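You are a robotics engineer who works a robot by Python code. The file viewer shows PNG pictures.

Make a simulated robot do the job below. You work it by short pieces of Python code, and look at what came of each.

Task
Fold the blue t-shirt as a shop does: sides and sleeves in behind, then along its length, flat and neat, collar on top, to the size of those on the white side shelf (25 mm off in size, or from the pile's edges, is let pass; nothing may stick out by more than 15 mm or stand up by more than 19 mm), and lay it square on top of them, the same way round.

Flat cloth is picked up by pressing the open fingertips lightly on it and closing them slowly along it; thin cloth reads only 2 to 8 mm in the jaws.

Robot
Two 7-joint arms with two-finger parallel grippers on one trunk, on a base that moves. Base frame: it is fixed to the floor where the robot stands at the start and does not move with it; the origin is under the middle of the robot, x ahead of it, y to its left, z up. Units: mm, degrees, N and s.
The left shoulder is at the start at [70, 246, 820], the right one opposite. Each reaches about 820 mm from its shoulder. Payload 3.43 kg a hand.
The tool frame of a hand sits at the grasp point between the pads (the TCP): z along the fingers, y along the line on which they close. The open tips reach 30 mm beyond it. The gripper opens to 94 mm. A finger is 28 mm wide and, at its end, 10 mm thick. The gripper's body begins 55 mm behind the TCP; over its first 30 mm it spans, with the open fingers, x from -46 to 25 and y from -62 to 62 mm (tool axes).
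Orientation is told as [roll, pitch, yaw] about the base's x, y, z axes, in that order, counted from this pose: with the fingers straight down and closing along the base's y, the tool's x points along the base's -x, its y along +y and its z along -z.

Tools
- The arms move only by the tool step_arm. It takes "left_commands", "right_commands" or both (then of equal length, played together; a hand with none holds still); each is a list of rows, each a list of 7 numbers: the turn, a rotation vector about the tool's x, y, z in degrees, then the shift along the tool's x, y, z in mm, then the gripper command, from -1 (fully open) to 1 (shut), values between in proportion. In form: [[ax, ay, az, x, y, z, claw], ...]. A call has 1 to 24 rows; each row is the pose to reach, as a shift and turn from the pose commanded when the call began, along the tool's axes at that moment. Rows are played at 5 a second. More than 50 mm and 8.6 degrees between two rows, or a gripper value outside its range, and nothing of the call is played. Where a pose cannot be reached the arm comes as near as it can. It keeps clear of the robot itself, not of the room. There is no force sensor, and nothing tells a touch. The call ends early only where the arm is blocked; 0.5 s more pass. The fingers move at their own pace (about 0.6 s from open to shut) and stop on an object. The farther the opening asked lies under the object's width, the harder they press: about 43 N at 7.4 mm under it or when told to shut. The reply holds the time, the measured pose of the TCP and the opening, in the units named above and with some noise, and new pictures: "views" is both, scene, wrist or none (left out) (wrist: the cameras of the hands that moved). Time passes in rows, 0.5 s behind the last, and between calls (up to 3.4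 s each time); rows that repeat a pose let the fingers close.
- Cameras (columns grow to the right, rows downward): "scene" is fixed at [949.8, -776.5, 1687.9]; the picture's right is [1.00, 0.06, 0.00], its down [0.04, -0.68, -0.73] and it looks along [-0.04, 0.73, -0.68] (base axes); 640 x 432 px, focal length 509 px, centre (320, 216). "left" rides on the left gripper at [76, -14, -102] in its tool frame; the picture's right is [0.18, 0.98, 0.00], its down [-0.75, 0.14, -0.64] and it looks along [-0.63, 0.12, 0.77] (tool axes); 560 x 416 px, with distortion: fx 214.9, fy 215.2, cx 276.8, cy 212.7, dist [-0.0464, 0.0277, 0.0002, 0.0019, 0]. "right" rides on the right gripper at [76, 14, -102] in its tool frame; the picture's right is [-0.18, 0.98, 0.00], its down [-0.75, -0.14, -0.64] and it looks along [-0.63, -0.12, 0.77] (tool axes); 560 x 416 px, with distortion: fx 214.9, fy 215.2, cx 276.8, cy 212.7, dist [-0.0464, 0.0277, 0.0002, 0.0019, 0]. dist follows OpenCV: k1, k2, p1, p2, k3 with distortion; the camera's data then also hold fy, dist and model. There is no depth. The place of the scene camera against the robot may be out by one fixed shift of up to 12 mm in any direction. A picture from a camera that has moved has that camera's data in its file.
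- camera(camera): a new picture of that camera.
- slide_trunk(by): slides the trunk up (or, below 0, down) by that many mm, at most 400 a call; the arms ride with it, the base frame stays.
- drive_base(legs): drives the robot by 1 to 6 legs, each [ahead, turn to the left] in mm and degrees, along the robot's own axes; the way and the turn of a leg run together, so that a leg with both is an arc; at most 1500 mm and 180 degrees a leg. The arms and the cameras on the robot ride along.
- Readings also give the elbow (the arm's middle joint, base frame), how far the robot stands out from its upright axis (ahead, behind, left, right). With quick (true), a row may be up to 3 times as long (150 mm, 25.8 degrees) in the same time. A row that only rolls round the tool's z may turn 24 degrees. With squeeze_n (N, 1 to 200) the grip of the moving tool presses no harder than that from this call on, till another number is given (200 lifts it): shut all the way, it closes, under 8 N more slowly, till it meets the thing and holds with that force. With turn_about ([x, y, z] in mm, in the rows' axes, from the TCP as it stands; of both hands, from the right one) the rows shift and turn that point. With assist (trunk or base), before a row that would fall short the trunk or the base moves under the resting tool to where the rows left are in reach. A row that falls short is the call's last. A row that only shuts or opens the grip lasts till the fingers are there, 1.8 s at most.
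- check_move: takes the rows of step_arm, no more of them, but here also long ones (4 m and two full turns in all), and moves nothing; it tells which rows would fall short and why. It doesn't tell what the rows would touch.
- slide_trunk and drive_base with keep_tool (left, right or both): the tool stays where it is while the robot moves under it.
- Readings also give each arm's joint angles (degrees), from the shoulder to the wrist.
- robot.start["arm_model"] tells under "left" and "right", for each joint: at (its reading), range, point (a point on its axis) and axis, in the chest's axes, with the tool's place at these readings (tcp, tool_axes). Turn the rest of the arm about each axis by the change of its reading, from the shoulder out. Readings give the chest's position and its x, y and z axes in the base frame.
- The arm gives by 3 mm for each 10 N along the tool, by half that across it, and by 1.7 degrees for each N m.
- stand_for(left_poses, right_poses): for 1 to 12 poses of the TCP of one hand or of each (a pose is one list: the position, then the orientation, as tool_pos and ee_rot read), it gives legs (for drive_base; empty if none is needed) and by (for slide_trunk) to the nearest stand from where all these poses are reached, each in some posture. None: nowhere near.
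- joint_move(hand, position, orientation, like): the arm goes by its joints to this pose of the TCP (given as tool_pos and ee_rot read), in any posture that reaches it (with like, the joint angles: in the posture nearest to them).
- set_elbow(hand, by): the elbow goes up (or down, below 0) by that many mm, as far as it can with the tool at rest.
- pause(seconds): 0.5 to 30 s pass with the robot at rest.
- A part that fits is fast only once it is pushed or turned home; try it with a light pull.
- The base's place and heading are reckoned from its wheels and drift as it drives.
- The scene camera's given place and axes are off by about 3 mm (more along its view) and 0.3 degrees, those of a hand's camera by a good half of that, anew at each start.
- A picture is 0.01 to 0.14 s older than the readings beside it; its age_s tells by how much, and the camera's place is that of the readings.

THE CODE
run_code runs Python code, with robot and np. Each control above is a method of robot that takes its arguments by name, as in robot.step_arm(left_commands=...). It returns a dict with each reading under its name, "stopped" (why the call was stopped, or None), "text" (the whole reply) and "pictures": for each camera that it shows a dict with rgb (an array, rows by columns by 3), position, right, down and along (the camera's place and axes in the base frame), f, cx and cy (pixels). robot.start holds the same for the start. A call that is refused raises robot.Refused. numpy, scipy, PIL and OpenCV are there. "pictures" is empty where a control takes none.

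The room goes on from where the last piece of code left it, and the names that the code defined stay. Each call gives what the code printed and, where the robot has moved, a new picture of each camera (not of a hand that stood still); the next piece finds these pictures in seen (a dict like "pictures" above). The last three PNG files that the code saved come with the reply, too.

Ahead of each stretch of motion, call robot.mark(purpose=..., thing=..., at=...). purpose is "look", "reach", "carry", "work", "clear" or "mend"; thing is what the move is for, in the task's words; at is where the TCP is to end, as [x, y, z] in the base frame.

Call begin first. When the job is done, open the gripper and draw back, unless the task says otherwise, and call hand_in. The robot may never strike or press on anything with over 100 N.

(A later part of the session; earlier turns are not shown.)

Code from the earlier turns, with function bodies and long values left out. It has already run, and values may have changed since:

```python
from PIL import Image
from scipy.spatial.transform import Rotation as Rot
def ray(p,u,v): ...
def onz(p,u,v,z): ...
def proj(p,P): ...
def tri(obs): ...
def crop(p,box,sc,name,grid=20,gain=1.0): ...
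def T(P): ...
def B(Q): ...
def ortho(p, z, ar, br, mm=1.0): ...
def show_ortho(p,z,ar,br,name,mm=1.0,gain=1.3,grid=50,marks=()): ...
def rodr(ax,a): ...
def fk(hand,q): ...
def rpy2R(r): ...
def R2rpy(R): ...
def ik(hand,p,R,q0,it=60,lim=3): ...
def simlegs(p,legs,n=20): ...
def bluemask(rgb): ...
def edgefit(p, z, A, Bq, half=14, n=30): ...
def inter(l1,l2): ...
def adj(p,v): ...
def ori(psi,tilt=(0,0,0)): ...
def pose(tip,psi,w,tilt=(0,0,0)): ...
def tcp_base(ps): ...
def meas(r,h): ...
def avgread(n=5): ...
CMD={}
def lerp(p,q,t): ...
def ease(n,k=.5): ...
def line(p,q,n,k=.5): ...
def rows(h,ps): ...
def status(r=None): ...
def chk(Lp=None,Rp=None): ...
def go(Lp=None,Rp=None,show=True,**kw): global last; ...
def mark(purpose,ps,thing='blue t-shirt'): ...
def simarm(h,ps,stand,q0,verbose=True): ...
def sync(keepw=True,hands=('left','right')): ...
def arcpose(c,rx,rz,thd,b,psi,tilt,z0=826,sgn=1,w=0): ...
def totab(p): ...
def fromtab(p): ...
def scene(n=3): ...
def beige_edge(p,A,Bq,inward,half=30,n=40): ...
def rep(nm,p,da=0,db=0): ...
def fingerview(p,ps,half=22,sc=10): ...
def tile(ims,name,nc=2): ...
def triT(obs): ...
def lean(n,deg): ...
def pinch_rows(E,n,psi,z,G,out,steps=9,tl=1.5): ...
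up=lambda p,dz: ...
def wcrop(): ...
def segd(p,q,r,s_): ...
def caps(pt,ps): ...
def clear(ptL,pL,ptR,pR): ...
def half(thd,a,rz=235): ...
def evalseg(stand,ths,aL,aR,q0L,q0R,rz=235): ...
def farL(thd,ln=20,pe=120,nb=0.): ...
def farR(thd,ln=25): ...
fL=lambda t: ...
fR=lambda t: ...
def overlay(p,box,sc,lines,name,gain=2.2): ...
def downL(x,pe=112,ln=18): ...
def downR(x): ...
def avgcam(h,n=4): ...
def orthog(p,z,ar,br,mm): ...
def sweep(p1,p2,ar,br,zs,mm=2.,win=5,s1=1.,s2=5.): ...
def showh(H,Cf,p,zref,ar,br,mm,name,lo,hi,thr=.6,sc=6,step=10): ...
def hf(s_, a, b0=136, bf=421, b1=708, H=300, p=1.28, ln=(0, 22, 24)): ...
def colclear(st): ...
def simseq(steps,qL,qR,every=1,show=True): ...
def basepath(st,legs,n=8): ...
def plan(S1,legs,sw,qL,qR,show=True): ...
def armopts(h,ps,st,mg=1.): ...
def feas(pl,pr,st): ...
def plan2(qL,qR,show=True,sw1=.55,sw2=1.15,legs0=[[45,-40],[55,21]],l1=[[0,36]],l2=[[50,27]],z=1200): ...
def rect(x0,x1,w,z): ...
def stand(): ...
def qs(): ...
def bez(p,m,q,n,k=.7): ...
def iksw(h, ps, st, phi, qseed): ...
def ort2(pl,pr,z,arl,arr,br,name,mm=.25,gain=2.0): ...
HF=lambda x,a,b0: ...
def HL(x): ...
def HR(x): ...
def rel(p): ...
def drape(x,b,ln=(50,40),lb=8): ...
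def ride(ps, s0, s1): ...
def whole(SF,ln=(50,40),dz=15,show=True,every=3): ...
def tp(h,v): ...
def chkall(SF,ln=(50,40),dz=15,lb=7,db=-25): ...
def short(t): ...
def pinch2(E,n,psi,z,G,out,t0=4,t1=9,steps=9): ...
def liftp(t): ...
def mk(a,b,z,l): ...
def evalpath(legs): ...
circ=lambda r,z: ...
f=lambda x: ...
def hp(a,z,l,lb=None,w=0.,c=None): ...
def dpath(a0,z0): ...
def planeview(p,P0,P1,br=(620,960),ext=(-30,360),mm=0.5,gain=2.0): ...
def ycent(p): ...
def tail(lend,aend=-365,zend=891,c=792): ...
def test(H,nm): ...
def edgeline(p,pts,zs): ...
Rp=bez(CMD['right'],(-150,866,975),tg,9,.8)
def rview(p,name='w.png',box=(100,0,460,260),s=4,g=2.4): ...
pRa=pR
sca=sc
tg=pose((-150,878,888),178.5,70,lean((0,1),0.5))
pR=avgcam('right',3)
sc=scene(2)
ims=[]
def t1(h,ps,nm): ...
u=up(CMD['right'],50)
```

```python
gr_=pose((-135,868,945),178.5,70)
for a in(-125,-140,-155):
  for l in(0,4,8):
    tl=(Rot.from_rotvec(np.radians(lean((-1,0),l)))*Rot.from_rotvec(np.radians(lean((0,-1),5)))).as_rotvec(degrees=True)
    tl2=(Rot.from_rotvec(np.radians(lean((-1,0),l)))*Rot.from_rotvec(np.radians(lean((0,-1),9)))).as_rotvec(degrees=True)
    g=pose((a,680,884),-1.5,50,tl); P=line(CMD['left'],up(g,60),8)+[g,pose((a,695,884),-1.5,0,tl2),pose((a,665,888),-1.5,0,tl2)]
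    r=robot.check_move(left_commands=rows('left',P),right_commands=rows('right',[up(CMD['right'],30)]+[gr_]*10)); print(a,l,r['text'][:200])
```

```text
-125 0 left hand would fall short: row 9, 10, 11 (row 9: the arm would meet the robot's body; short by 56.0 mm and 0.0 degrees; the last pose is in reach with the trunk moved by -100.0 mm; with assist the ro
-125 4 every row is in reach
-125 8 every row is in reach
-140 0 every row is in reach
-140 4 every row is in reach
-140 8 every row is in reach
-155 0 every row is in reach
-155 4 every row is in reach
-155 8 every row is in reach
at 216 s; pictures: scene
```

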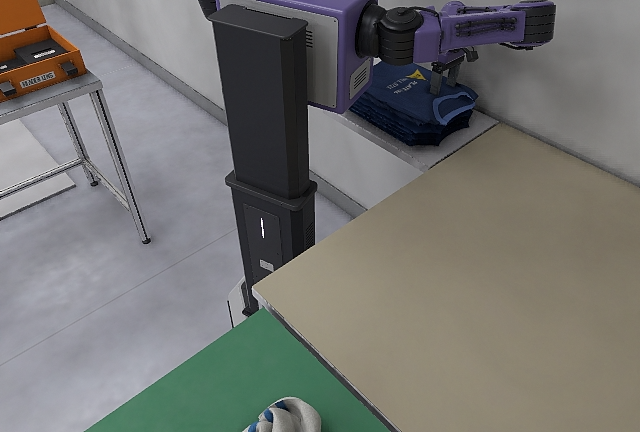

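```python
def tl2(la,lb): return (Rot.from_rotvec(np.radians(lean((-1,0),la)))*Rot.from_rotvec(np.radians(lean((0,-1),lb)))).as_rotvec(degrees=True)
gl_=pose((-138,672,935),-1.5,44,tl2(3,5))
Lp=bez(CMD['left'],(-230,668,985),gl_,15); Rp=bez(CMD['right'],(-150,878,945),gr_,6)+[gr_]*9
chk(Lp,Rp)
mark('mend',gl_)
go(Lp,Rp)
pL=avgcam('left',4); pR=avgcam('right',4); sc=scene(2)
rview(pL,'w.png',(100,0,460,260),4,2.4)
ims=[]
show_ortho(pR,890,(-260,-10),(820,980),'t.png',mm=0.28,gain=2.4,grid=20); ims.append(Image.open('t.png').copy())
show_ortho(pL,890,(-260,-10),(620,780),'t.png',mm=0.28,gain=2.4,grid=20); ims.append(Image.open('t.png').copy())
tile(ims,'o.png',nc=2); crop(sc,(340,30,500,160),8,'t.png',gain=2.2); print(T(pL['position']).round(0),T(pR['position']).round(0))
```

```text
every row is in reach
NOTE ["left joints allow a turn about the tool's z of: [210.0, -90.0]", "right joints allow a turn about the tool's z of: [260.0, -180.0]"]
left tip [-137.4  672.8  934.8] cmd [-138.  672.  935.] w 43.4 zdir [ 0.05  0.08 -1.  ] q [92, -20, 82, 92, -65, -93, 31] elbow [-482.  647. 1209.]
right tip [-136.9  869.4  944.4] cmd [-135.  868.  945.] w 70.2 zdir [ 0. -0. -1.] q [110, 66, 62, 117, -60, -93, 6] elbow [ 147.  711. 1236.]
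base [-264.  363.] 107.1 chest z 1200.0 t 219.6 stopped None
[-220.  650. 1063.] [ -62.  854. 1077.]
at 220 s; pictures: scene, right, left, w.png, o.png, t.png
```

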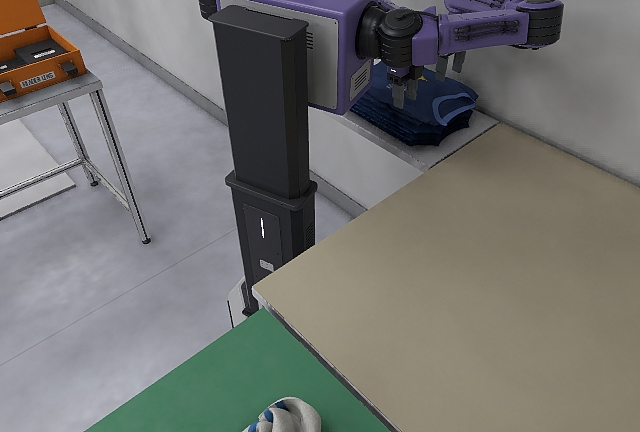

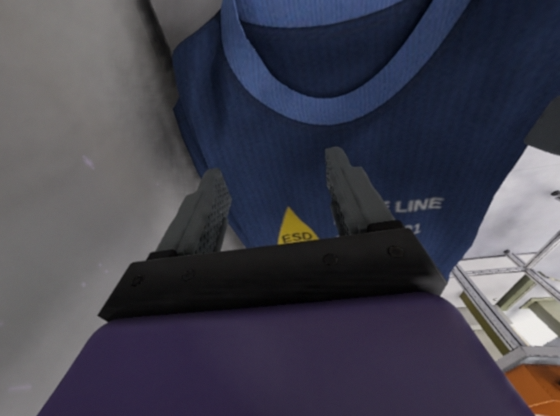

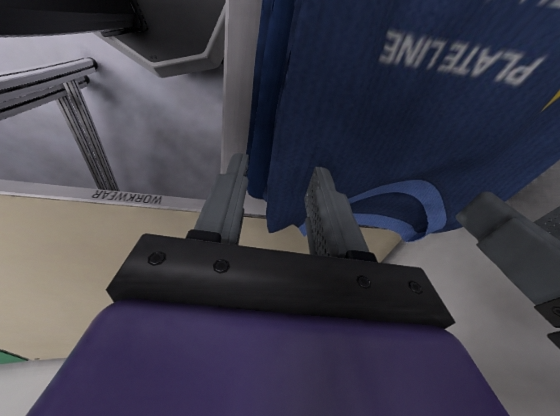

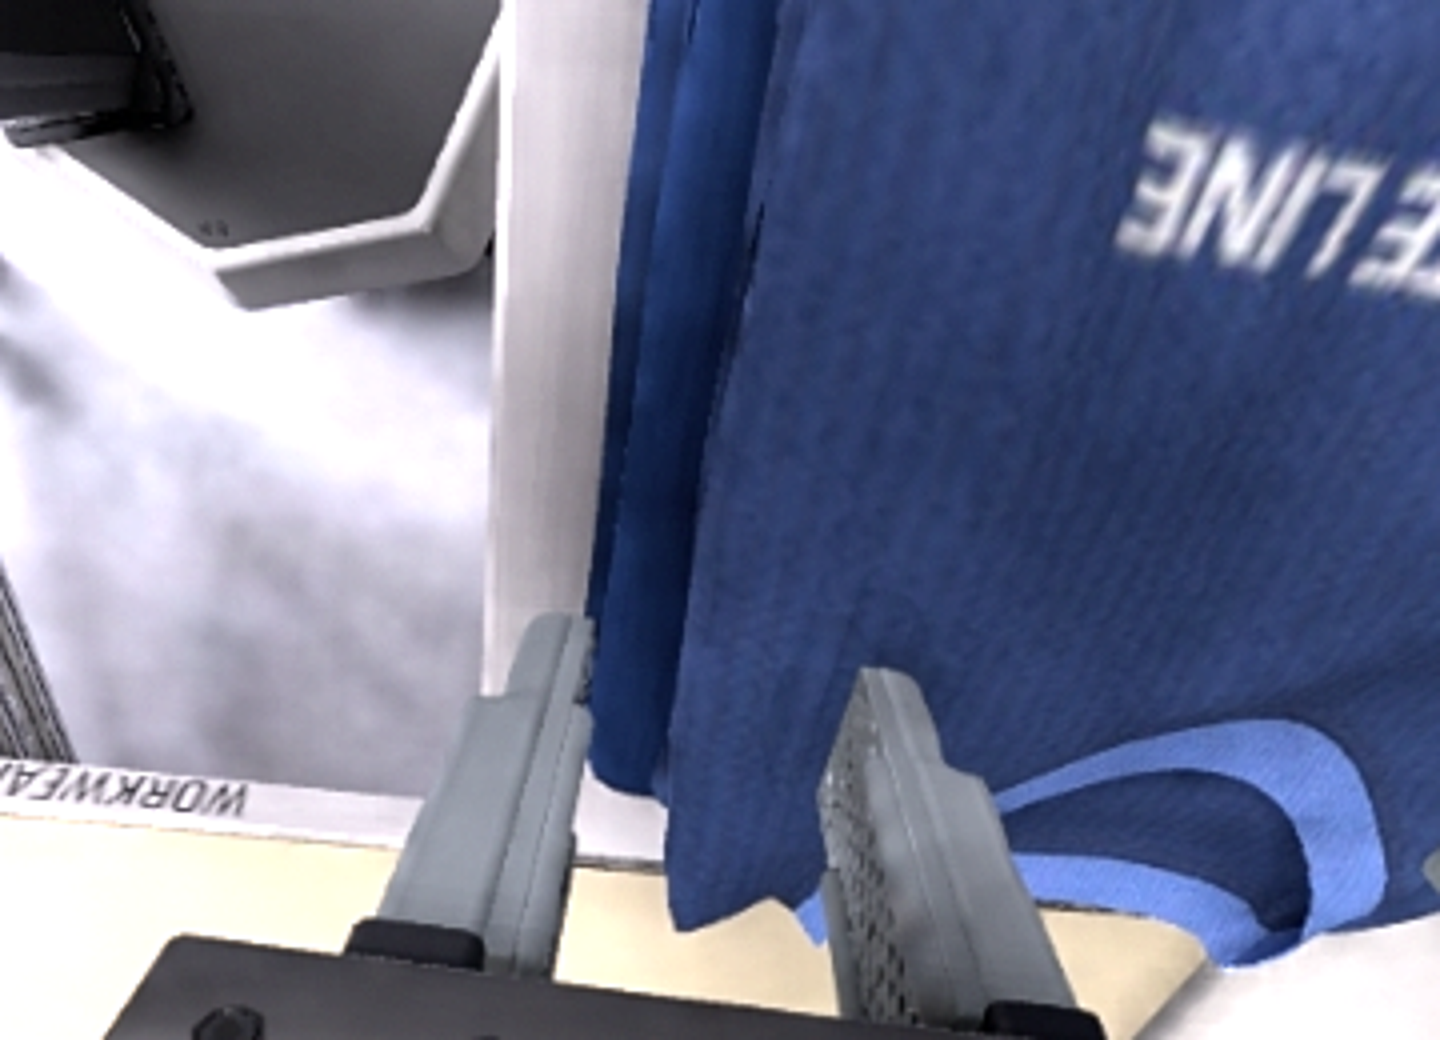

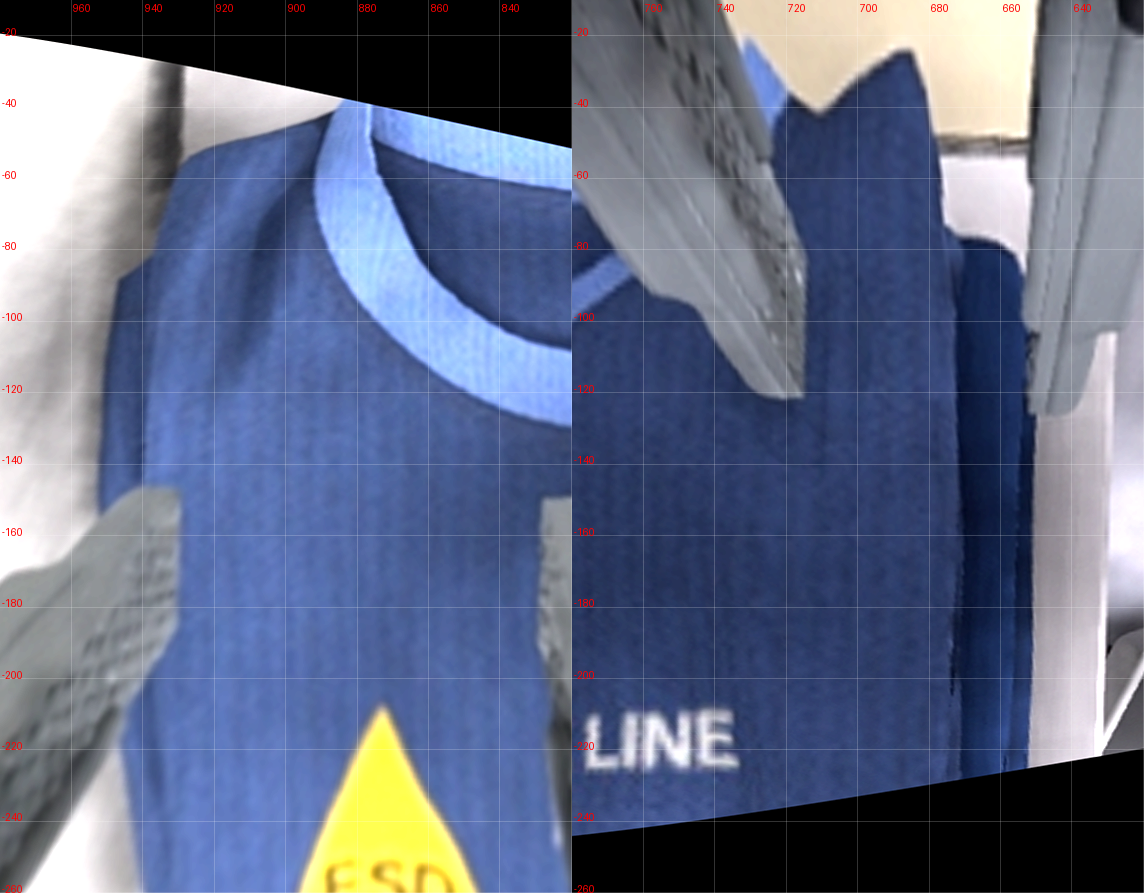

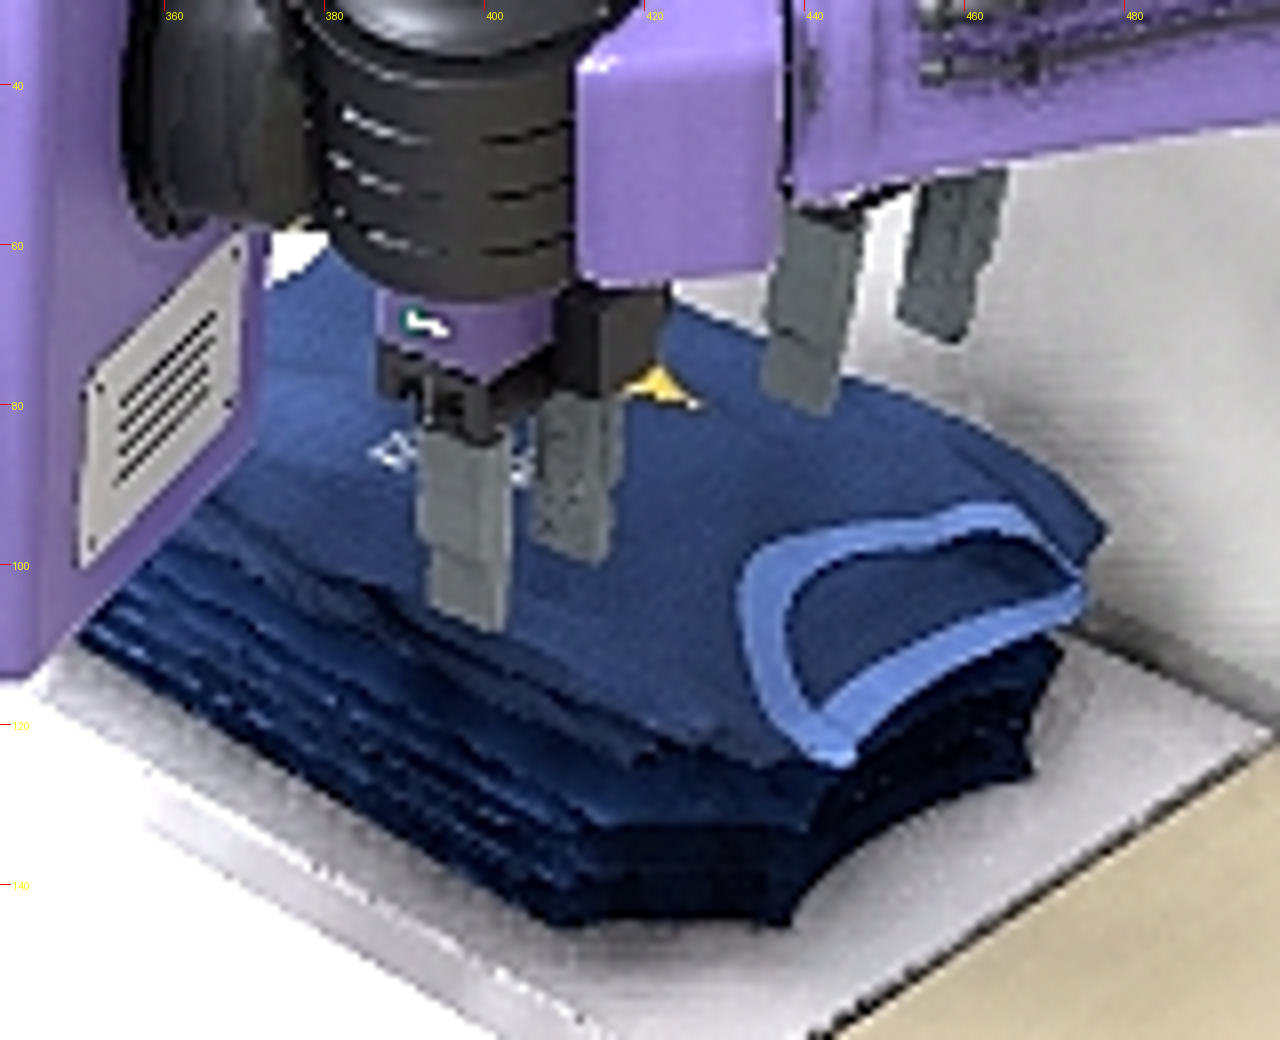

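```python
def pinch3(a,inner,G,zo,t0,t1,la=3,steps=8):
    P=[]
    for w in np.linspace(G,0,steps+1):
        tl=np.interp(w,[9,G],[t1,t0]); we=max(w,9)
        P.append(pose([a,inner-we/2*np.cos(np.radians(tl)),zo+(we/2+5)*np.sin(np.radians(tl))],-1.5,w,tl2(la,tl)))
    return P[0],P[1:]+[P[-1]]*2
s3,c3=pinch3(-138,701,37,879,9,15)
Lp=bez(CMD['left'],s3[0]+[0,-2,35],s3,7,.8)
chk(Lp+c3+[(c3[-1][0]+[0,-24,7],c3[-1][1],0.)],None)
mark('mend',s3)
go(Lp)
pL=avgcam('left',2); sc=scene(2)
rview(pL,'w.png',(180,60,380,250),6,2.6); crop(sc,(360,60,470,160),10,'t.png',gain=2.4)
```

```text
every row is in reach
NOTE ["left joints allow a turn about the tool's z of: [200.0, -90.0]"]
left tip [-137.7  682.5  884.6] cmd [-138.   682.7  882.7] w 37.2 zdir [ 0.05  0.16 -0.99] q [88, -21, 75, 90, -77, -87, 32] elbow [-473.  644. 1185.]
right tip [-137.2  869.1  944.4] cmd [-135.  868.  945.] w 70.2 zdir [ 0. -0. -1.] q [109, 66, 62, 117, -60, -92, 6] elbow [ 150.  710. 1237.]
base [-264.  363.] 107.1 chest z 1202.8 t 221.6 stopped None
at 222 s; pictures: scene, left, w.png, t.png
```

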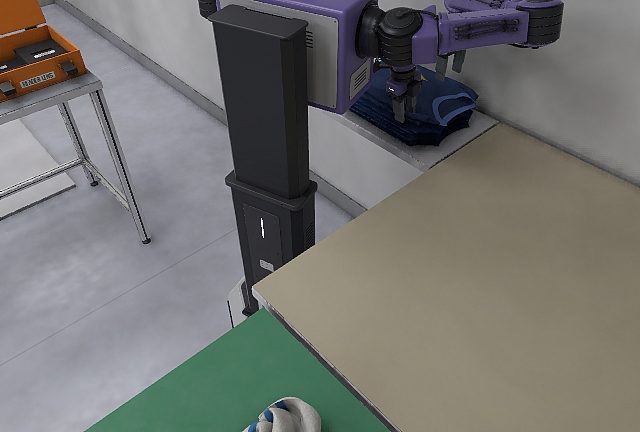

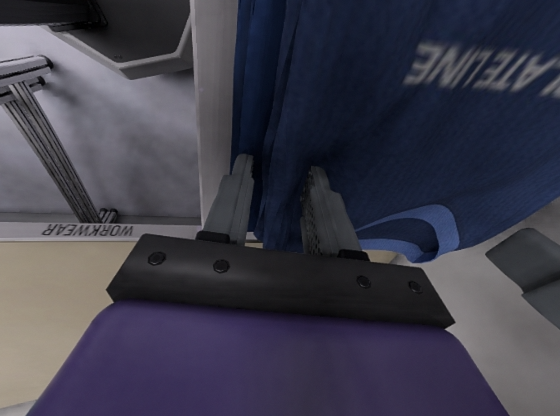

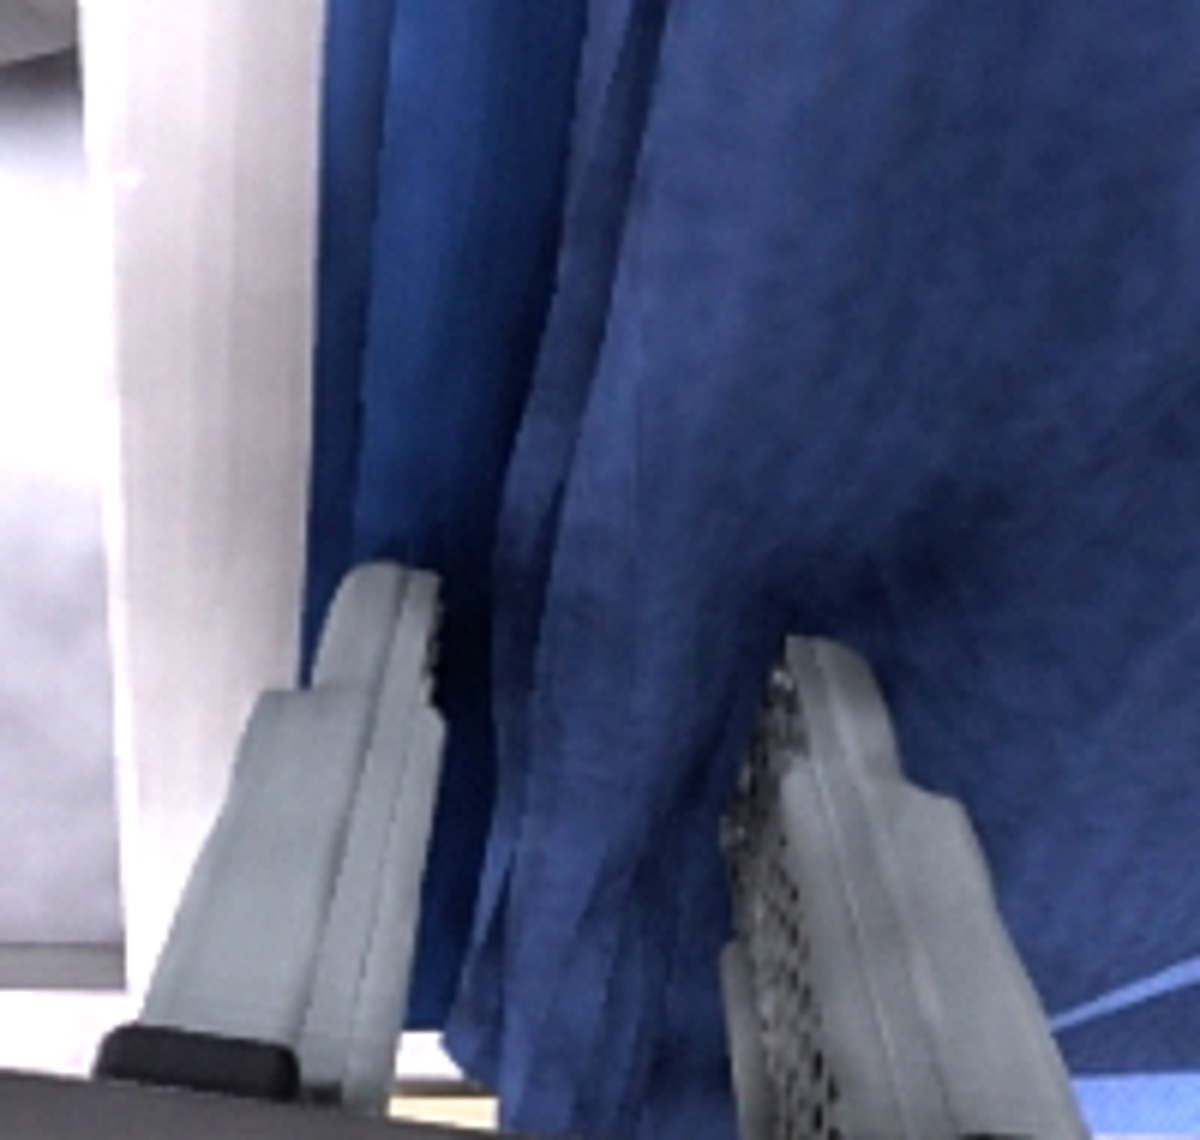

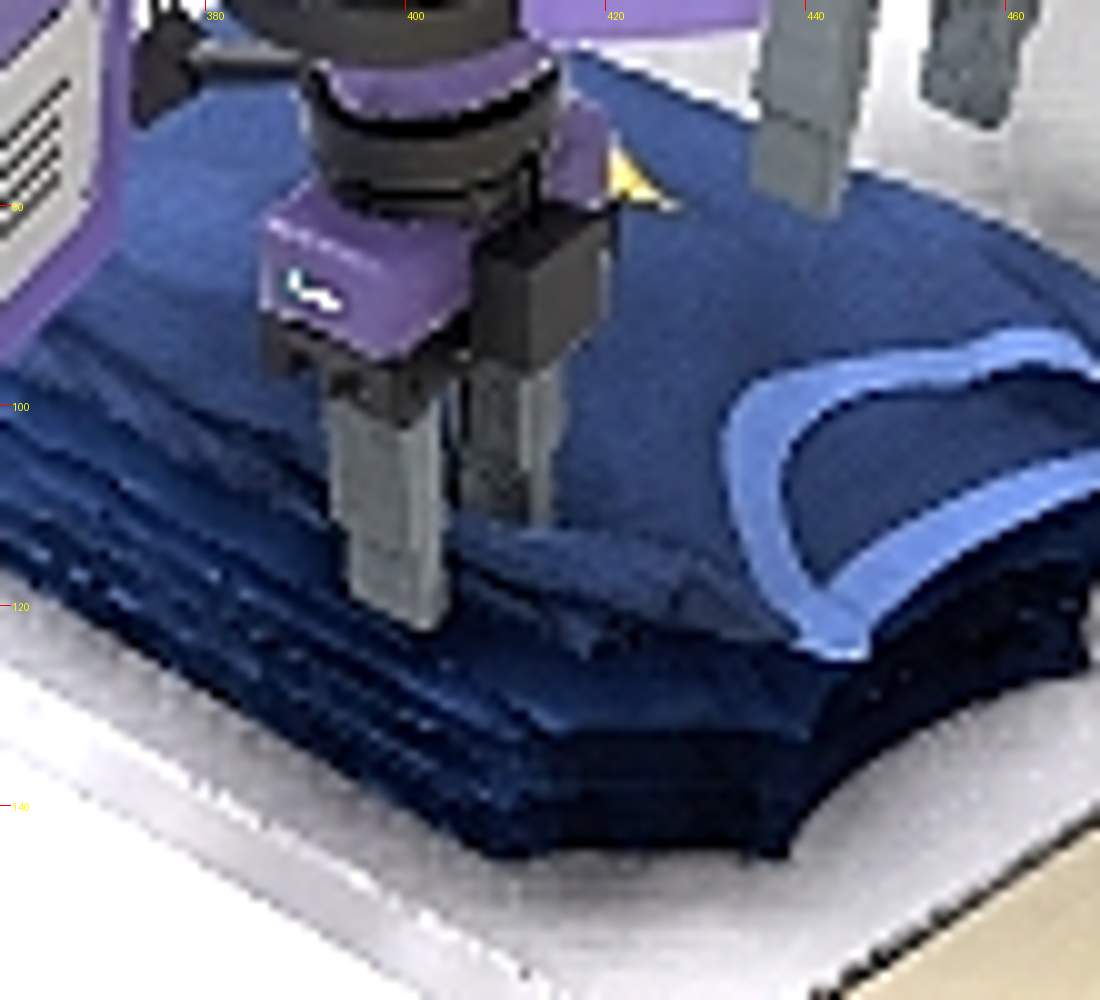

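```python
mark('mend',c3[-1])
go(c3)
pL=avgcam('left',2); sc=scene(2); pRb=avgcam('right',3)
rview(pL,'w.png',(180,20,380,250),5,2.6); crop(sc,(360,60,470,160),10,'t.png',gain=2.4)
```

```text
NOTE ["left joints allow a turn about the tool's z of: [200.0, -130.0]"]
left tip [-136.1  692.7  885.9] cmd [-138.   696.7  881.5] w 7.2 zdir [ 0.06  0.26 -0.97] q [90, -22, 73, 92, -81, -86, 35] elbow [-466.  644. 1194.]
right tip [-136.7  868.9  945.3] cmd [-135.  868.  945.] w 70.2 zdir [ 0. -0. -1.] q [109, 66, 62, 117, -60, -92, 6] elbow [ 150.  710. 1237.]
base [-264.  363.] 107.1 chest z 1203.0 t 228.8 stopped None
at 229 s; pictures: scene, left, w.png, t.png
```

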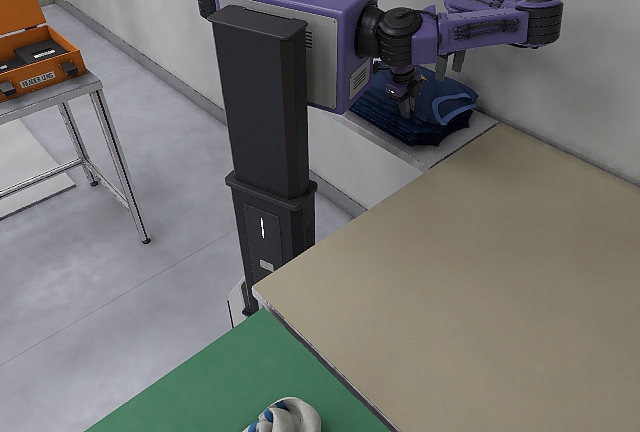

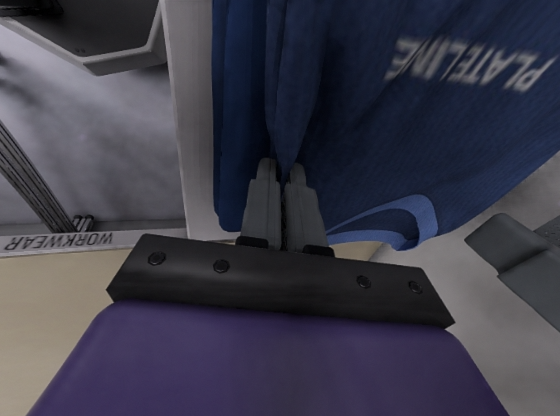

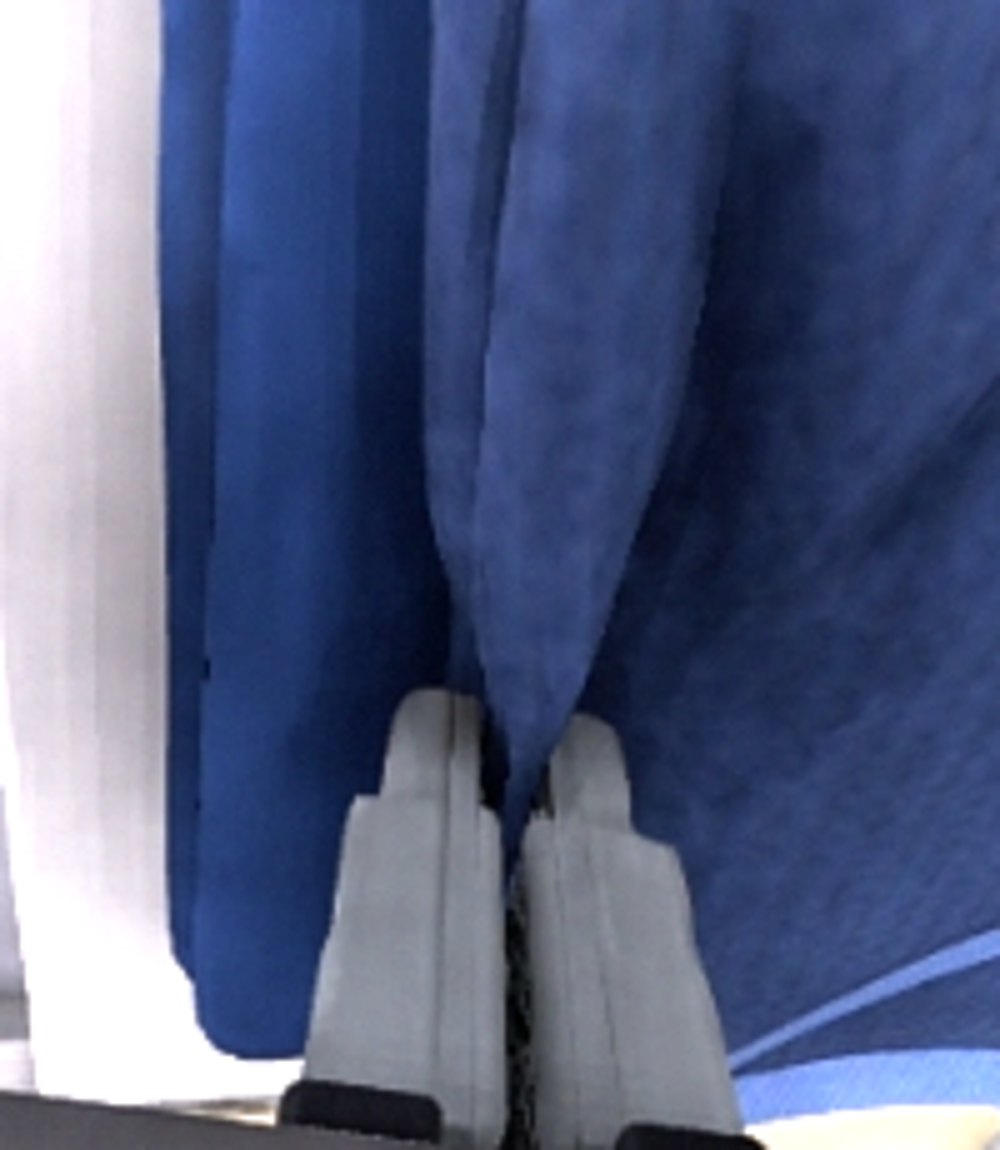

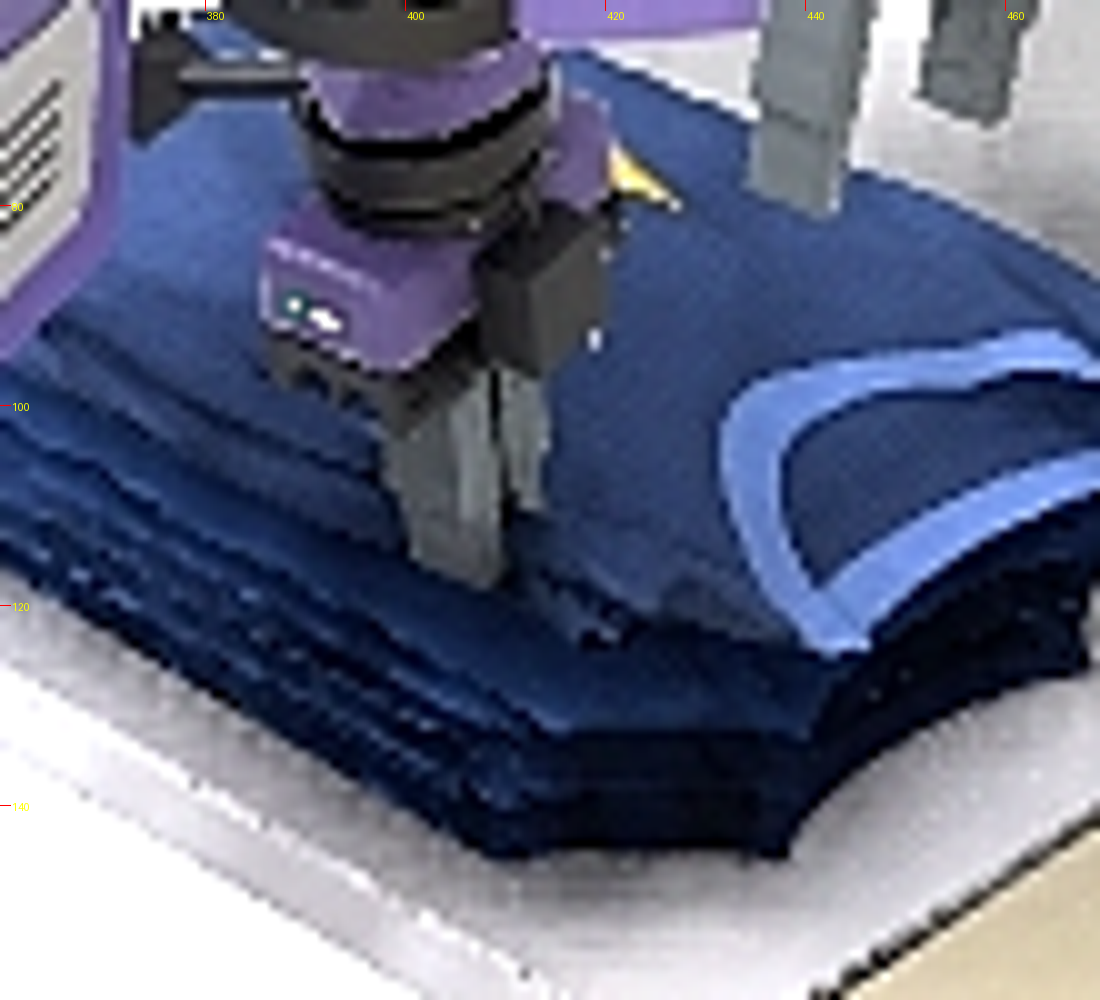

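```python
g0=CMD['left']; g1=(np.array([-138,677,892.]),g0[1],0.)
Lp=bez(g0,(-138,694,893),g1,6,.6)
chk(Lp); mark('mend',g1)
go(Lp)
pL=avgcam('left',2); sc=scene(2); pR=avgcam('right',3)
rview(pL,'w.png',(180,20,380,250),5,2.6); crop(sc,(360,50,490,160),9,'s.png',gain=2.4)
ims=[]
for p in(pRb,pR):
    show_ortho(p,890,(-280,-10),(780,980),'t.png',mm=0.28,gain=2.4,grid=20); ims.append(Image.open('t.png').copy())
tile(ims,'o.png',nc=2)
```

```text
every row is in reach
NOTE ["left joints allow a turn about the tool's z of: [210.0, -70.0]"]
left tip [-136.4  676.6  891.9] cmd [-138.  677.  892.] w 6.5 zdir [ 0.05  0.26 -0.97] q [91, -22, 74, 95, -81, -87, 38] elbow [-467.  647. 1201.]
right tip [-134.7  869.9  943.8] cmd [-135.  868.  945.] w 70.2 zdir [ 0. -0. -1.] q [109, 66, 62, 117, -60, -92, 6] elbow [ 150.  710. 1237.]
base [-264.  363.] 107.1 chest z 1204.3 t 230.5 stopped None
at 231 s; pictures: scene, left, s.png, t.png, o.png
```

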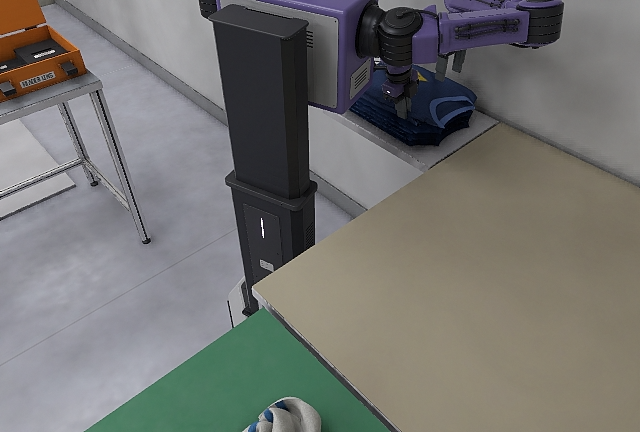

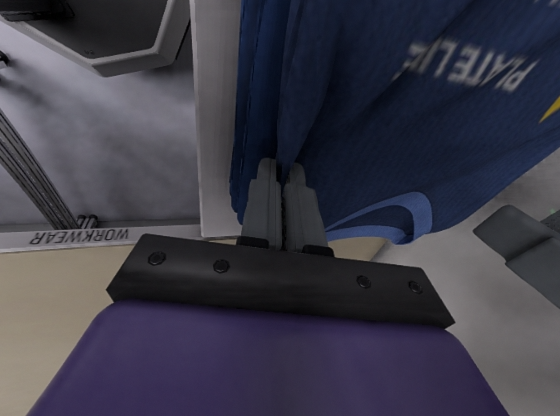

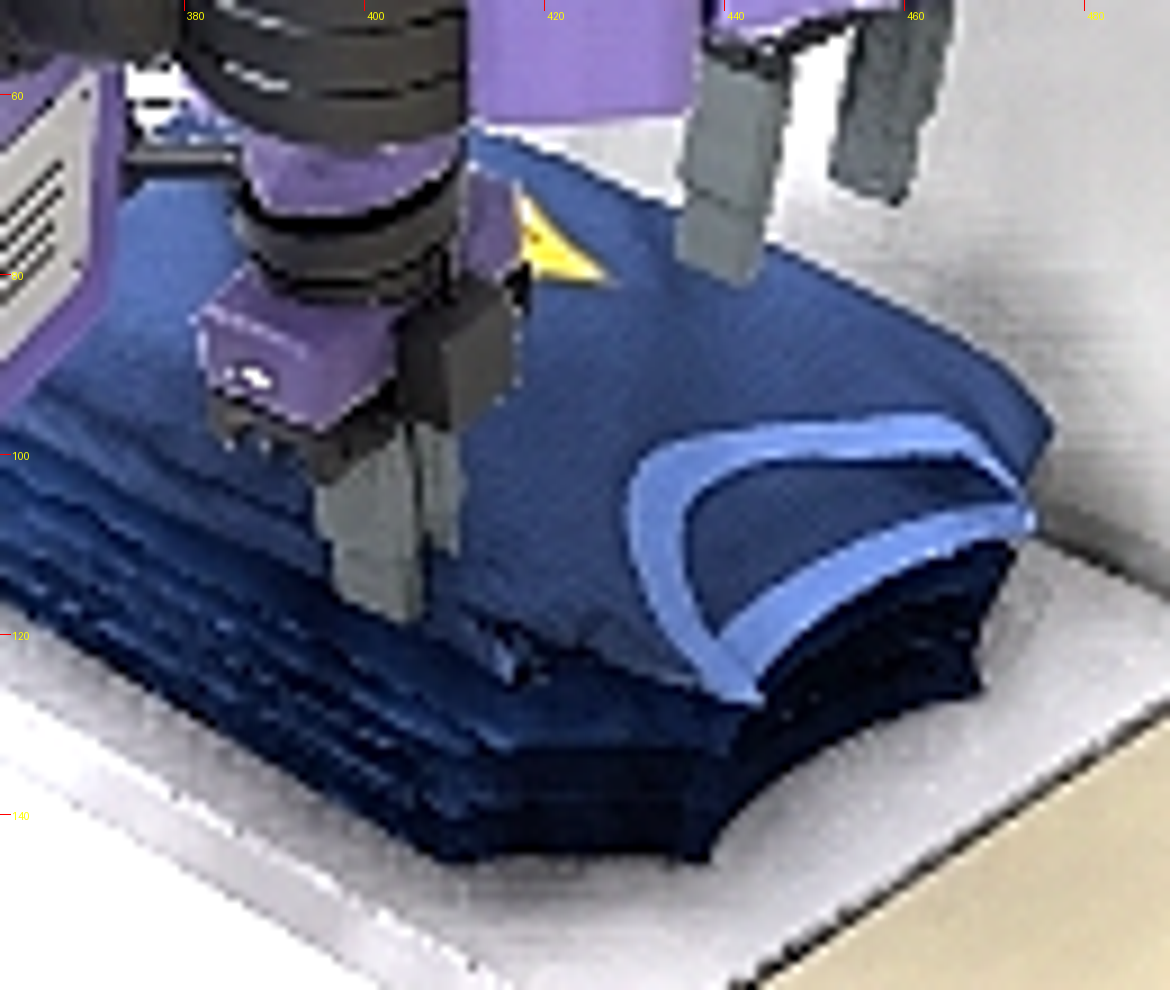

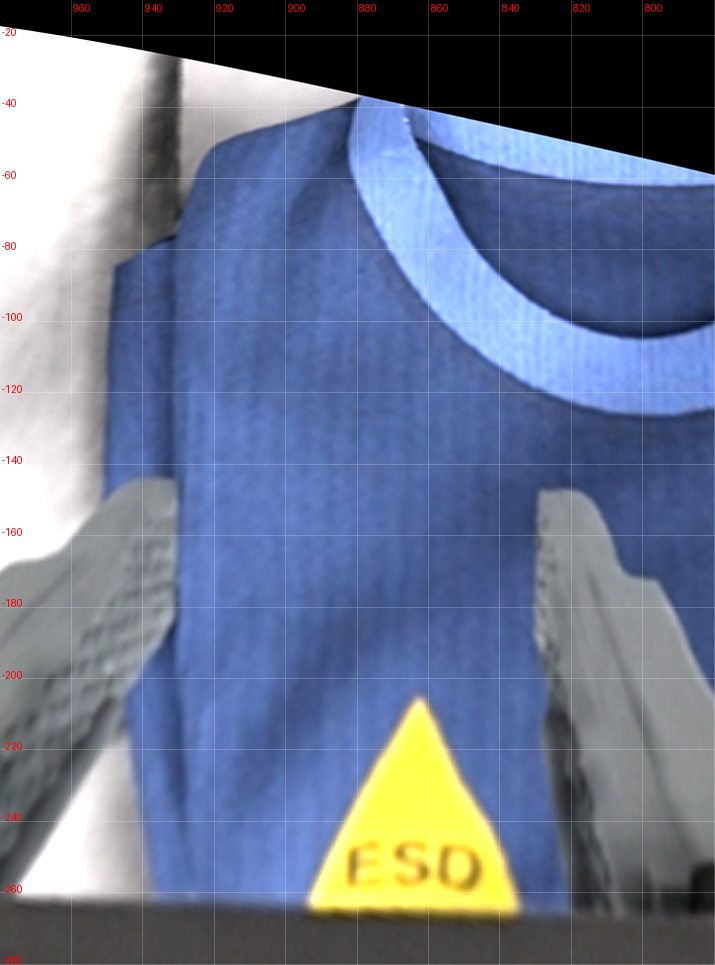

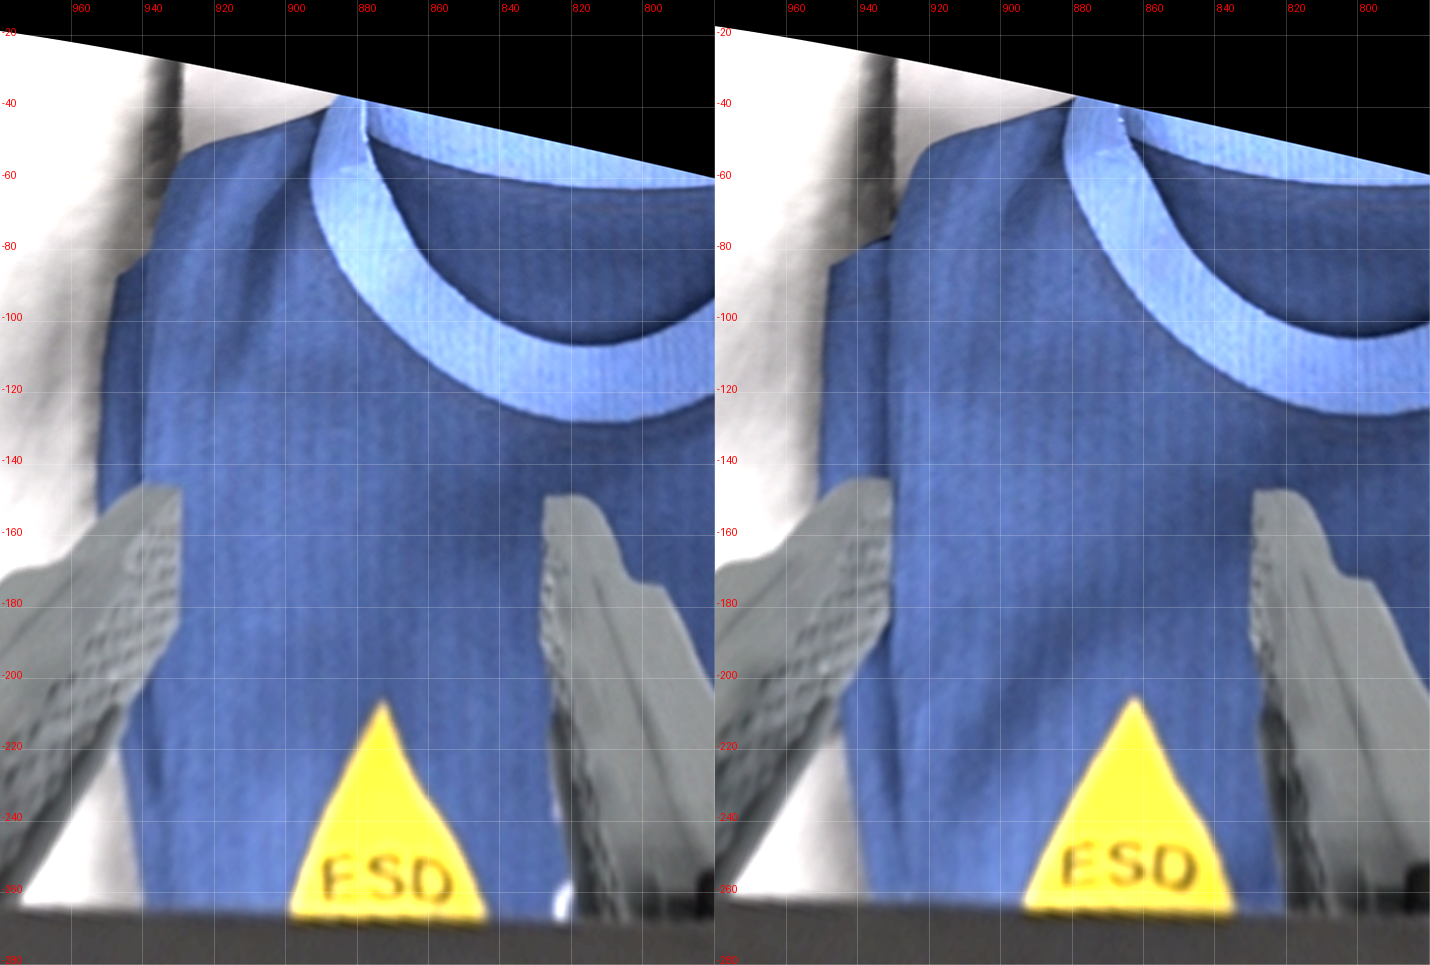

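```python
pL=avgcam('left',6); sc=scene(6)
rview(pL,'w.png',(200,0,360,250),5,3.2); crop(sc,(365,85,450,145),14,'s.png',gain=3.2,grid=10)
```

```text
at 231 s; pictures: w.png, s.png
```

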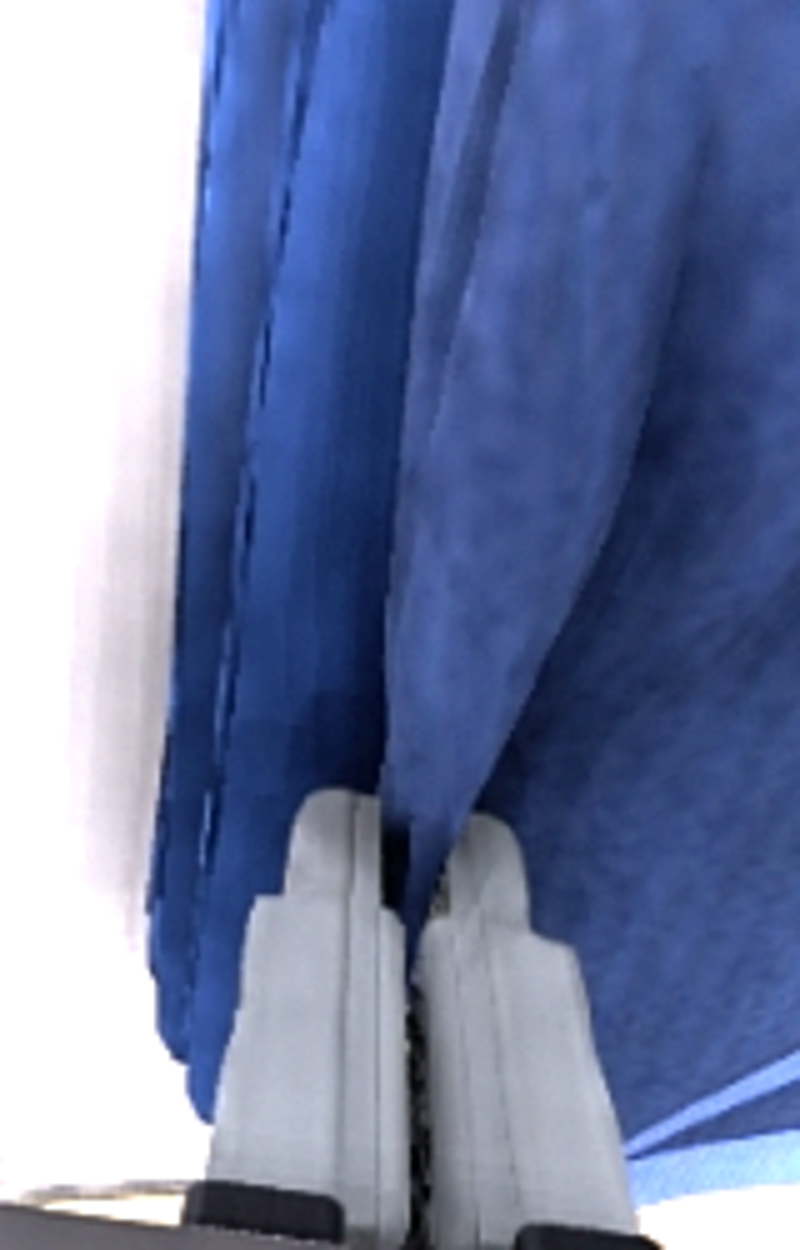

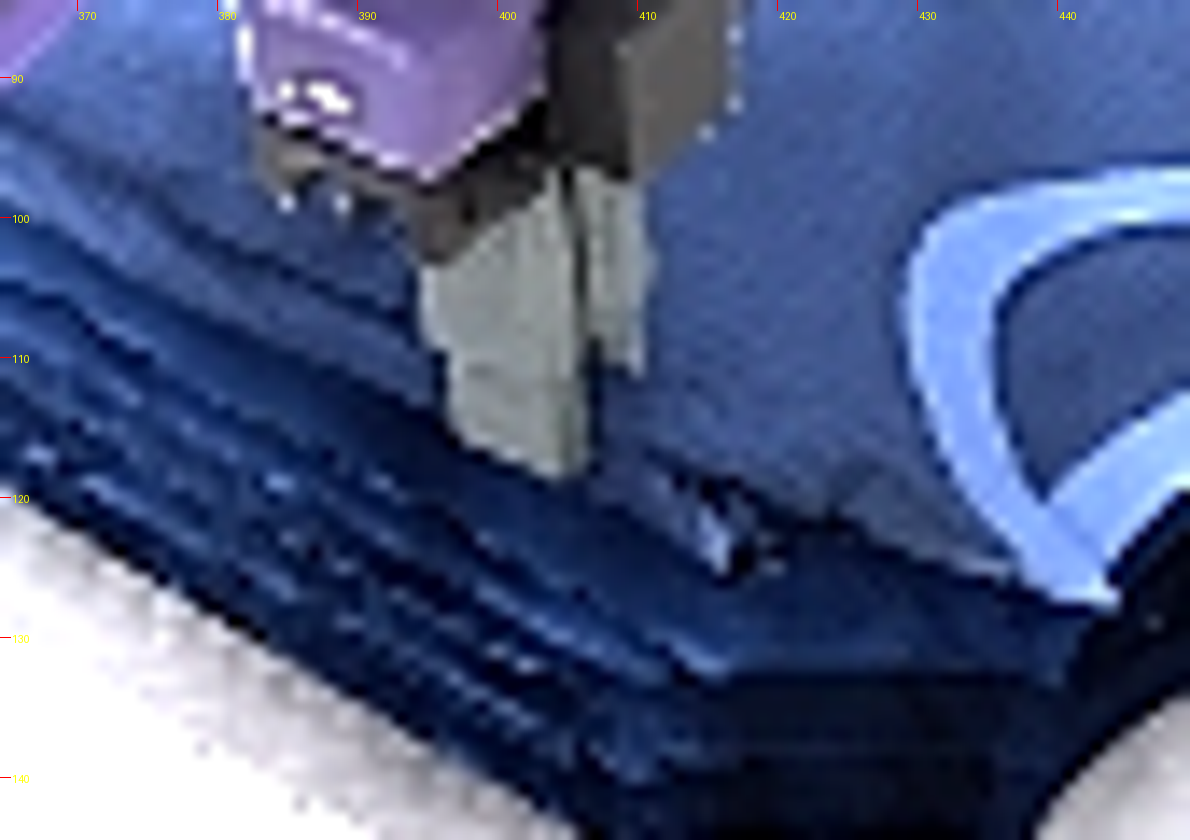

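```python
pRb=pR
g1=(np.array([-138,668,892.]),g0[1],0.)
Lp=line(CMD['left'],g1,3); chk(Lp); mark('mend',g1)
go(Lp)
pL=avgcam('left',4); sc=scene(4); pR=avgcam('right',3)
ims=[]
for p in(pRb,pR):
    show_ortho(p,890,(-280,-10),(780,980),'o.png',mm=0.28,gain=2.4,grid=20); ims.append(Image.open('o.png').copy())
tile(ims,'o.png',nc=2)
rview(pL,'w.png',(200,0,360,250),5,3.2); crop(sc,(365,85,450,145),14,'s.png',gain=3.2,grid=10)
```

```text
every row is in reach
NOTE ["left joints allow a turn about the tool's z of: [210.0, -60.0]"]
left tip [-136.   667.6  892.8] cmd [-138.  668.  892.] w 6.5 zdir [ 0.05  0.26 -0.97] q [92, -22, 74, 96, -81, -87, 40] elbow [-467.  641. 1206.]
right tip [-134.5  869.8  943.8] cmd [-135.  868.  945.] w 70.2 zdir [ 0. -0. -1.] q [109, 66, 62, 117, -60, -92, 6] elbow [ 150.  710. 1237.]
base [-264.  363.] 107.1 chest z 1204.3 t 231.6 stopped None
at 232 s; pictures: scene, left, o.png, w.png, s.png
```

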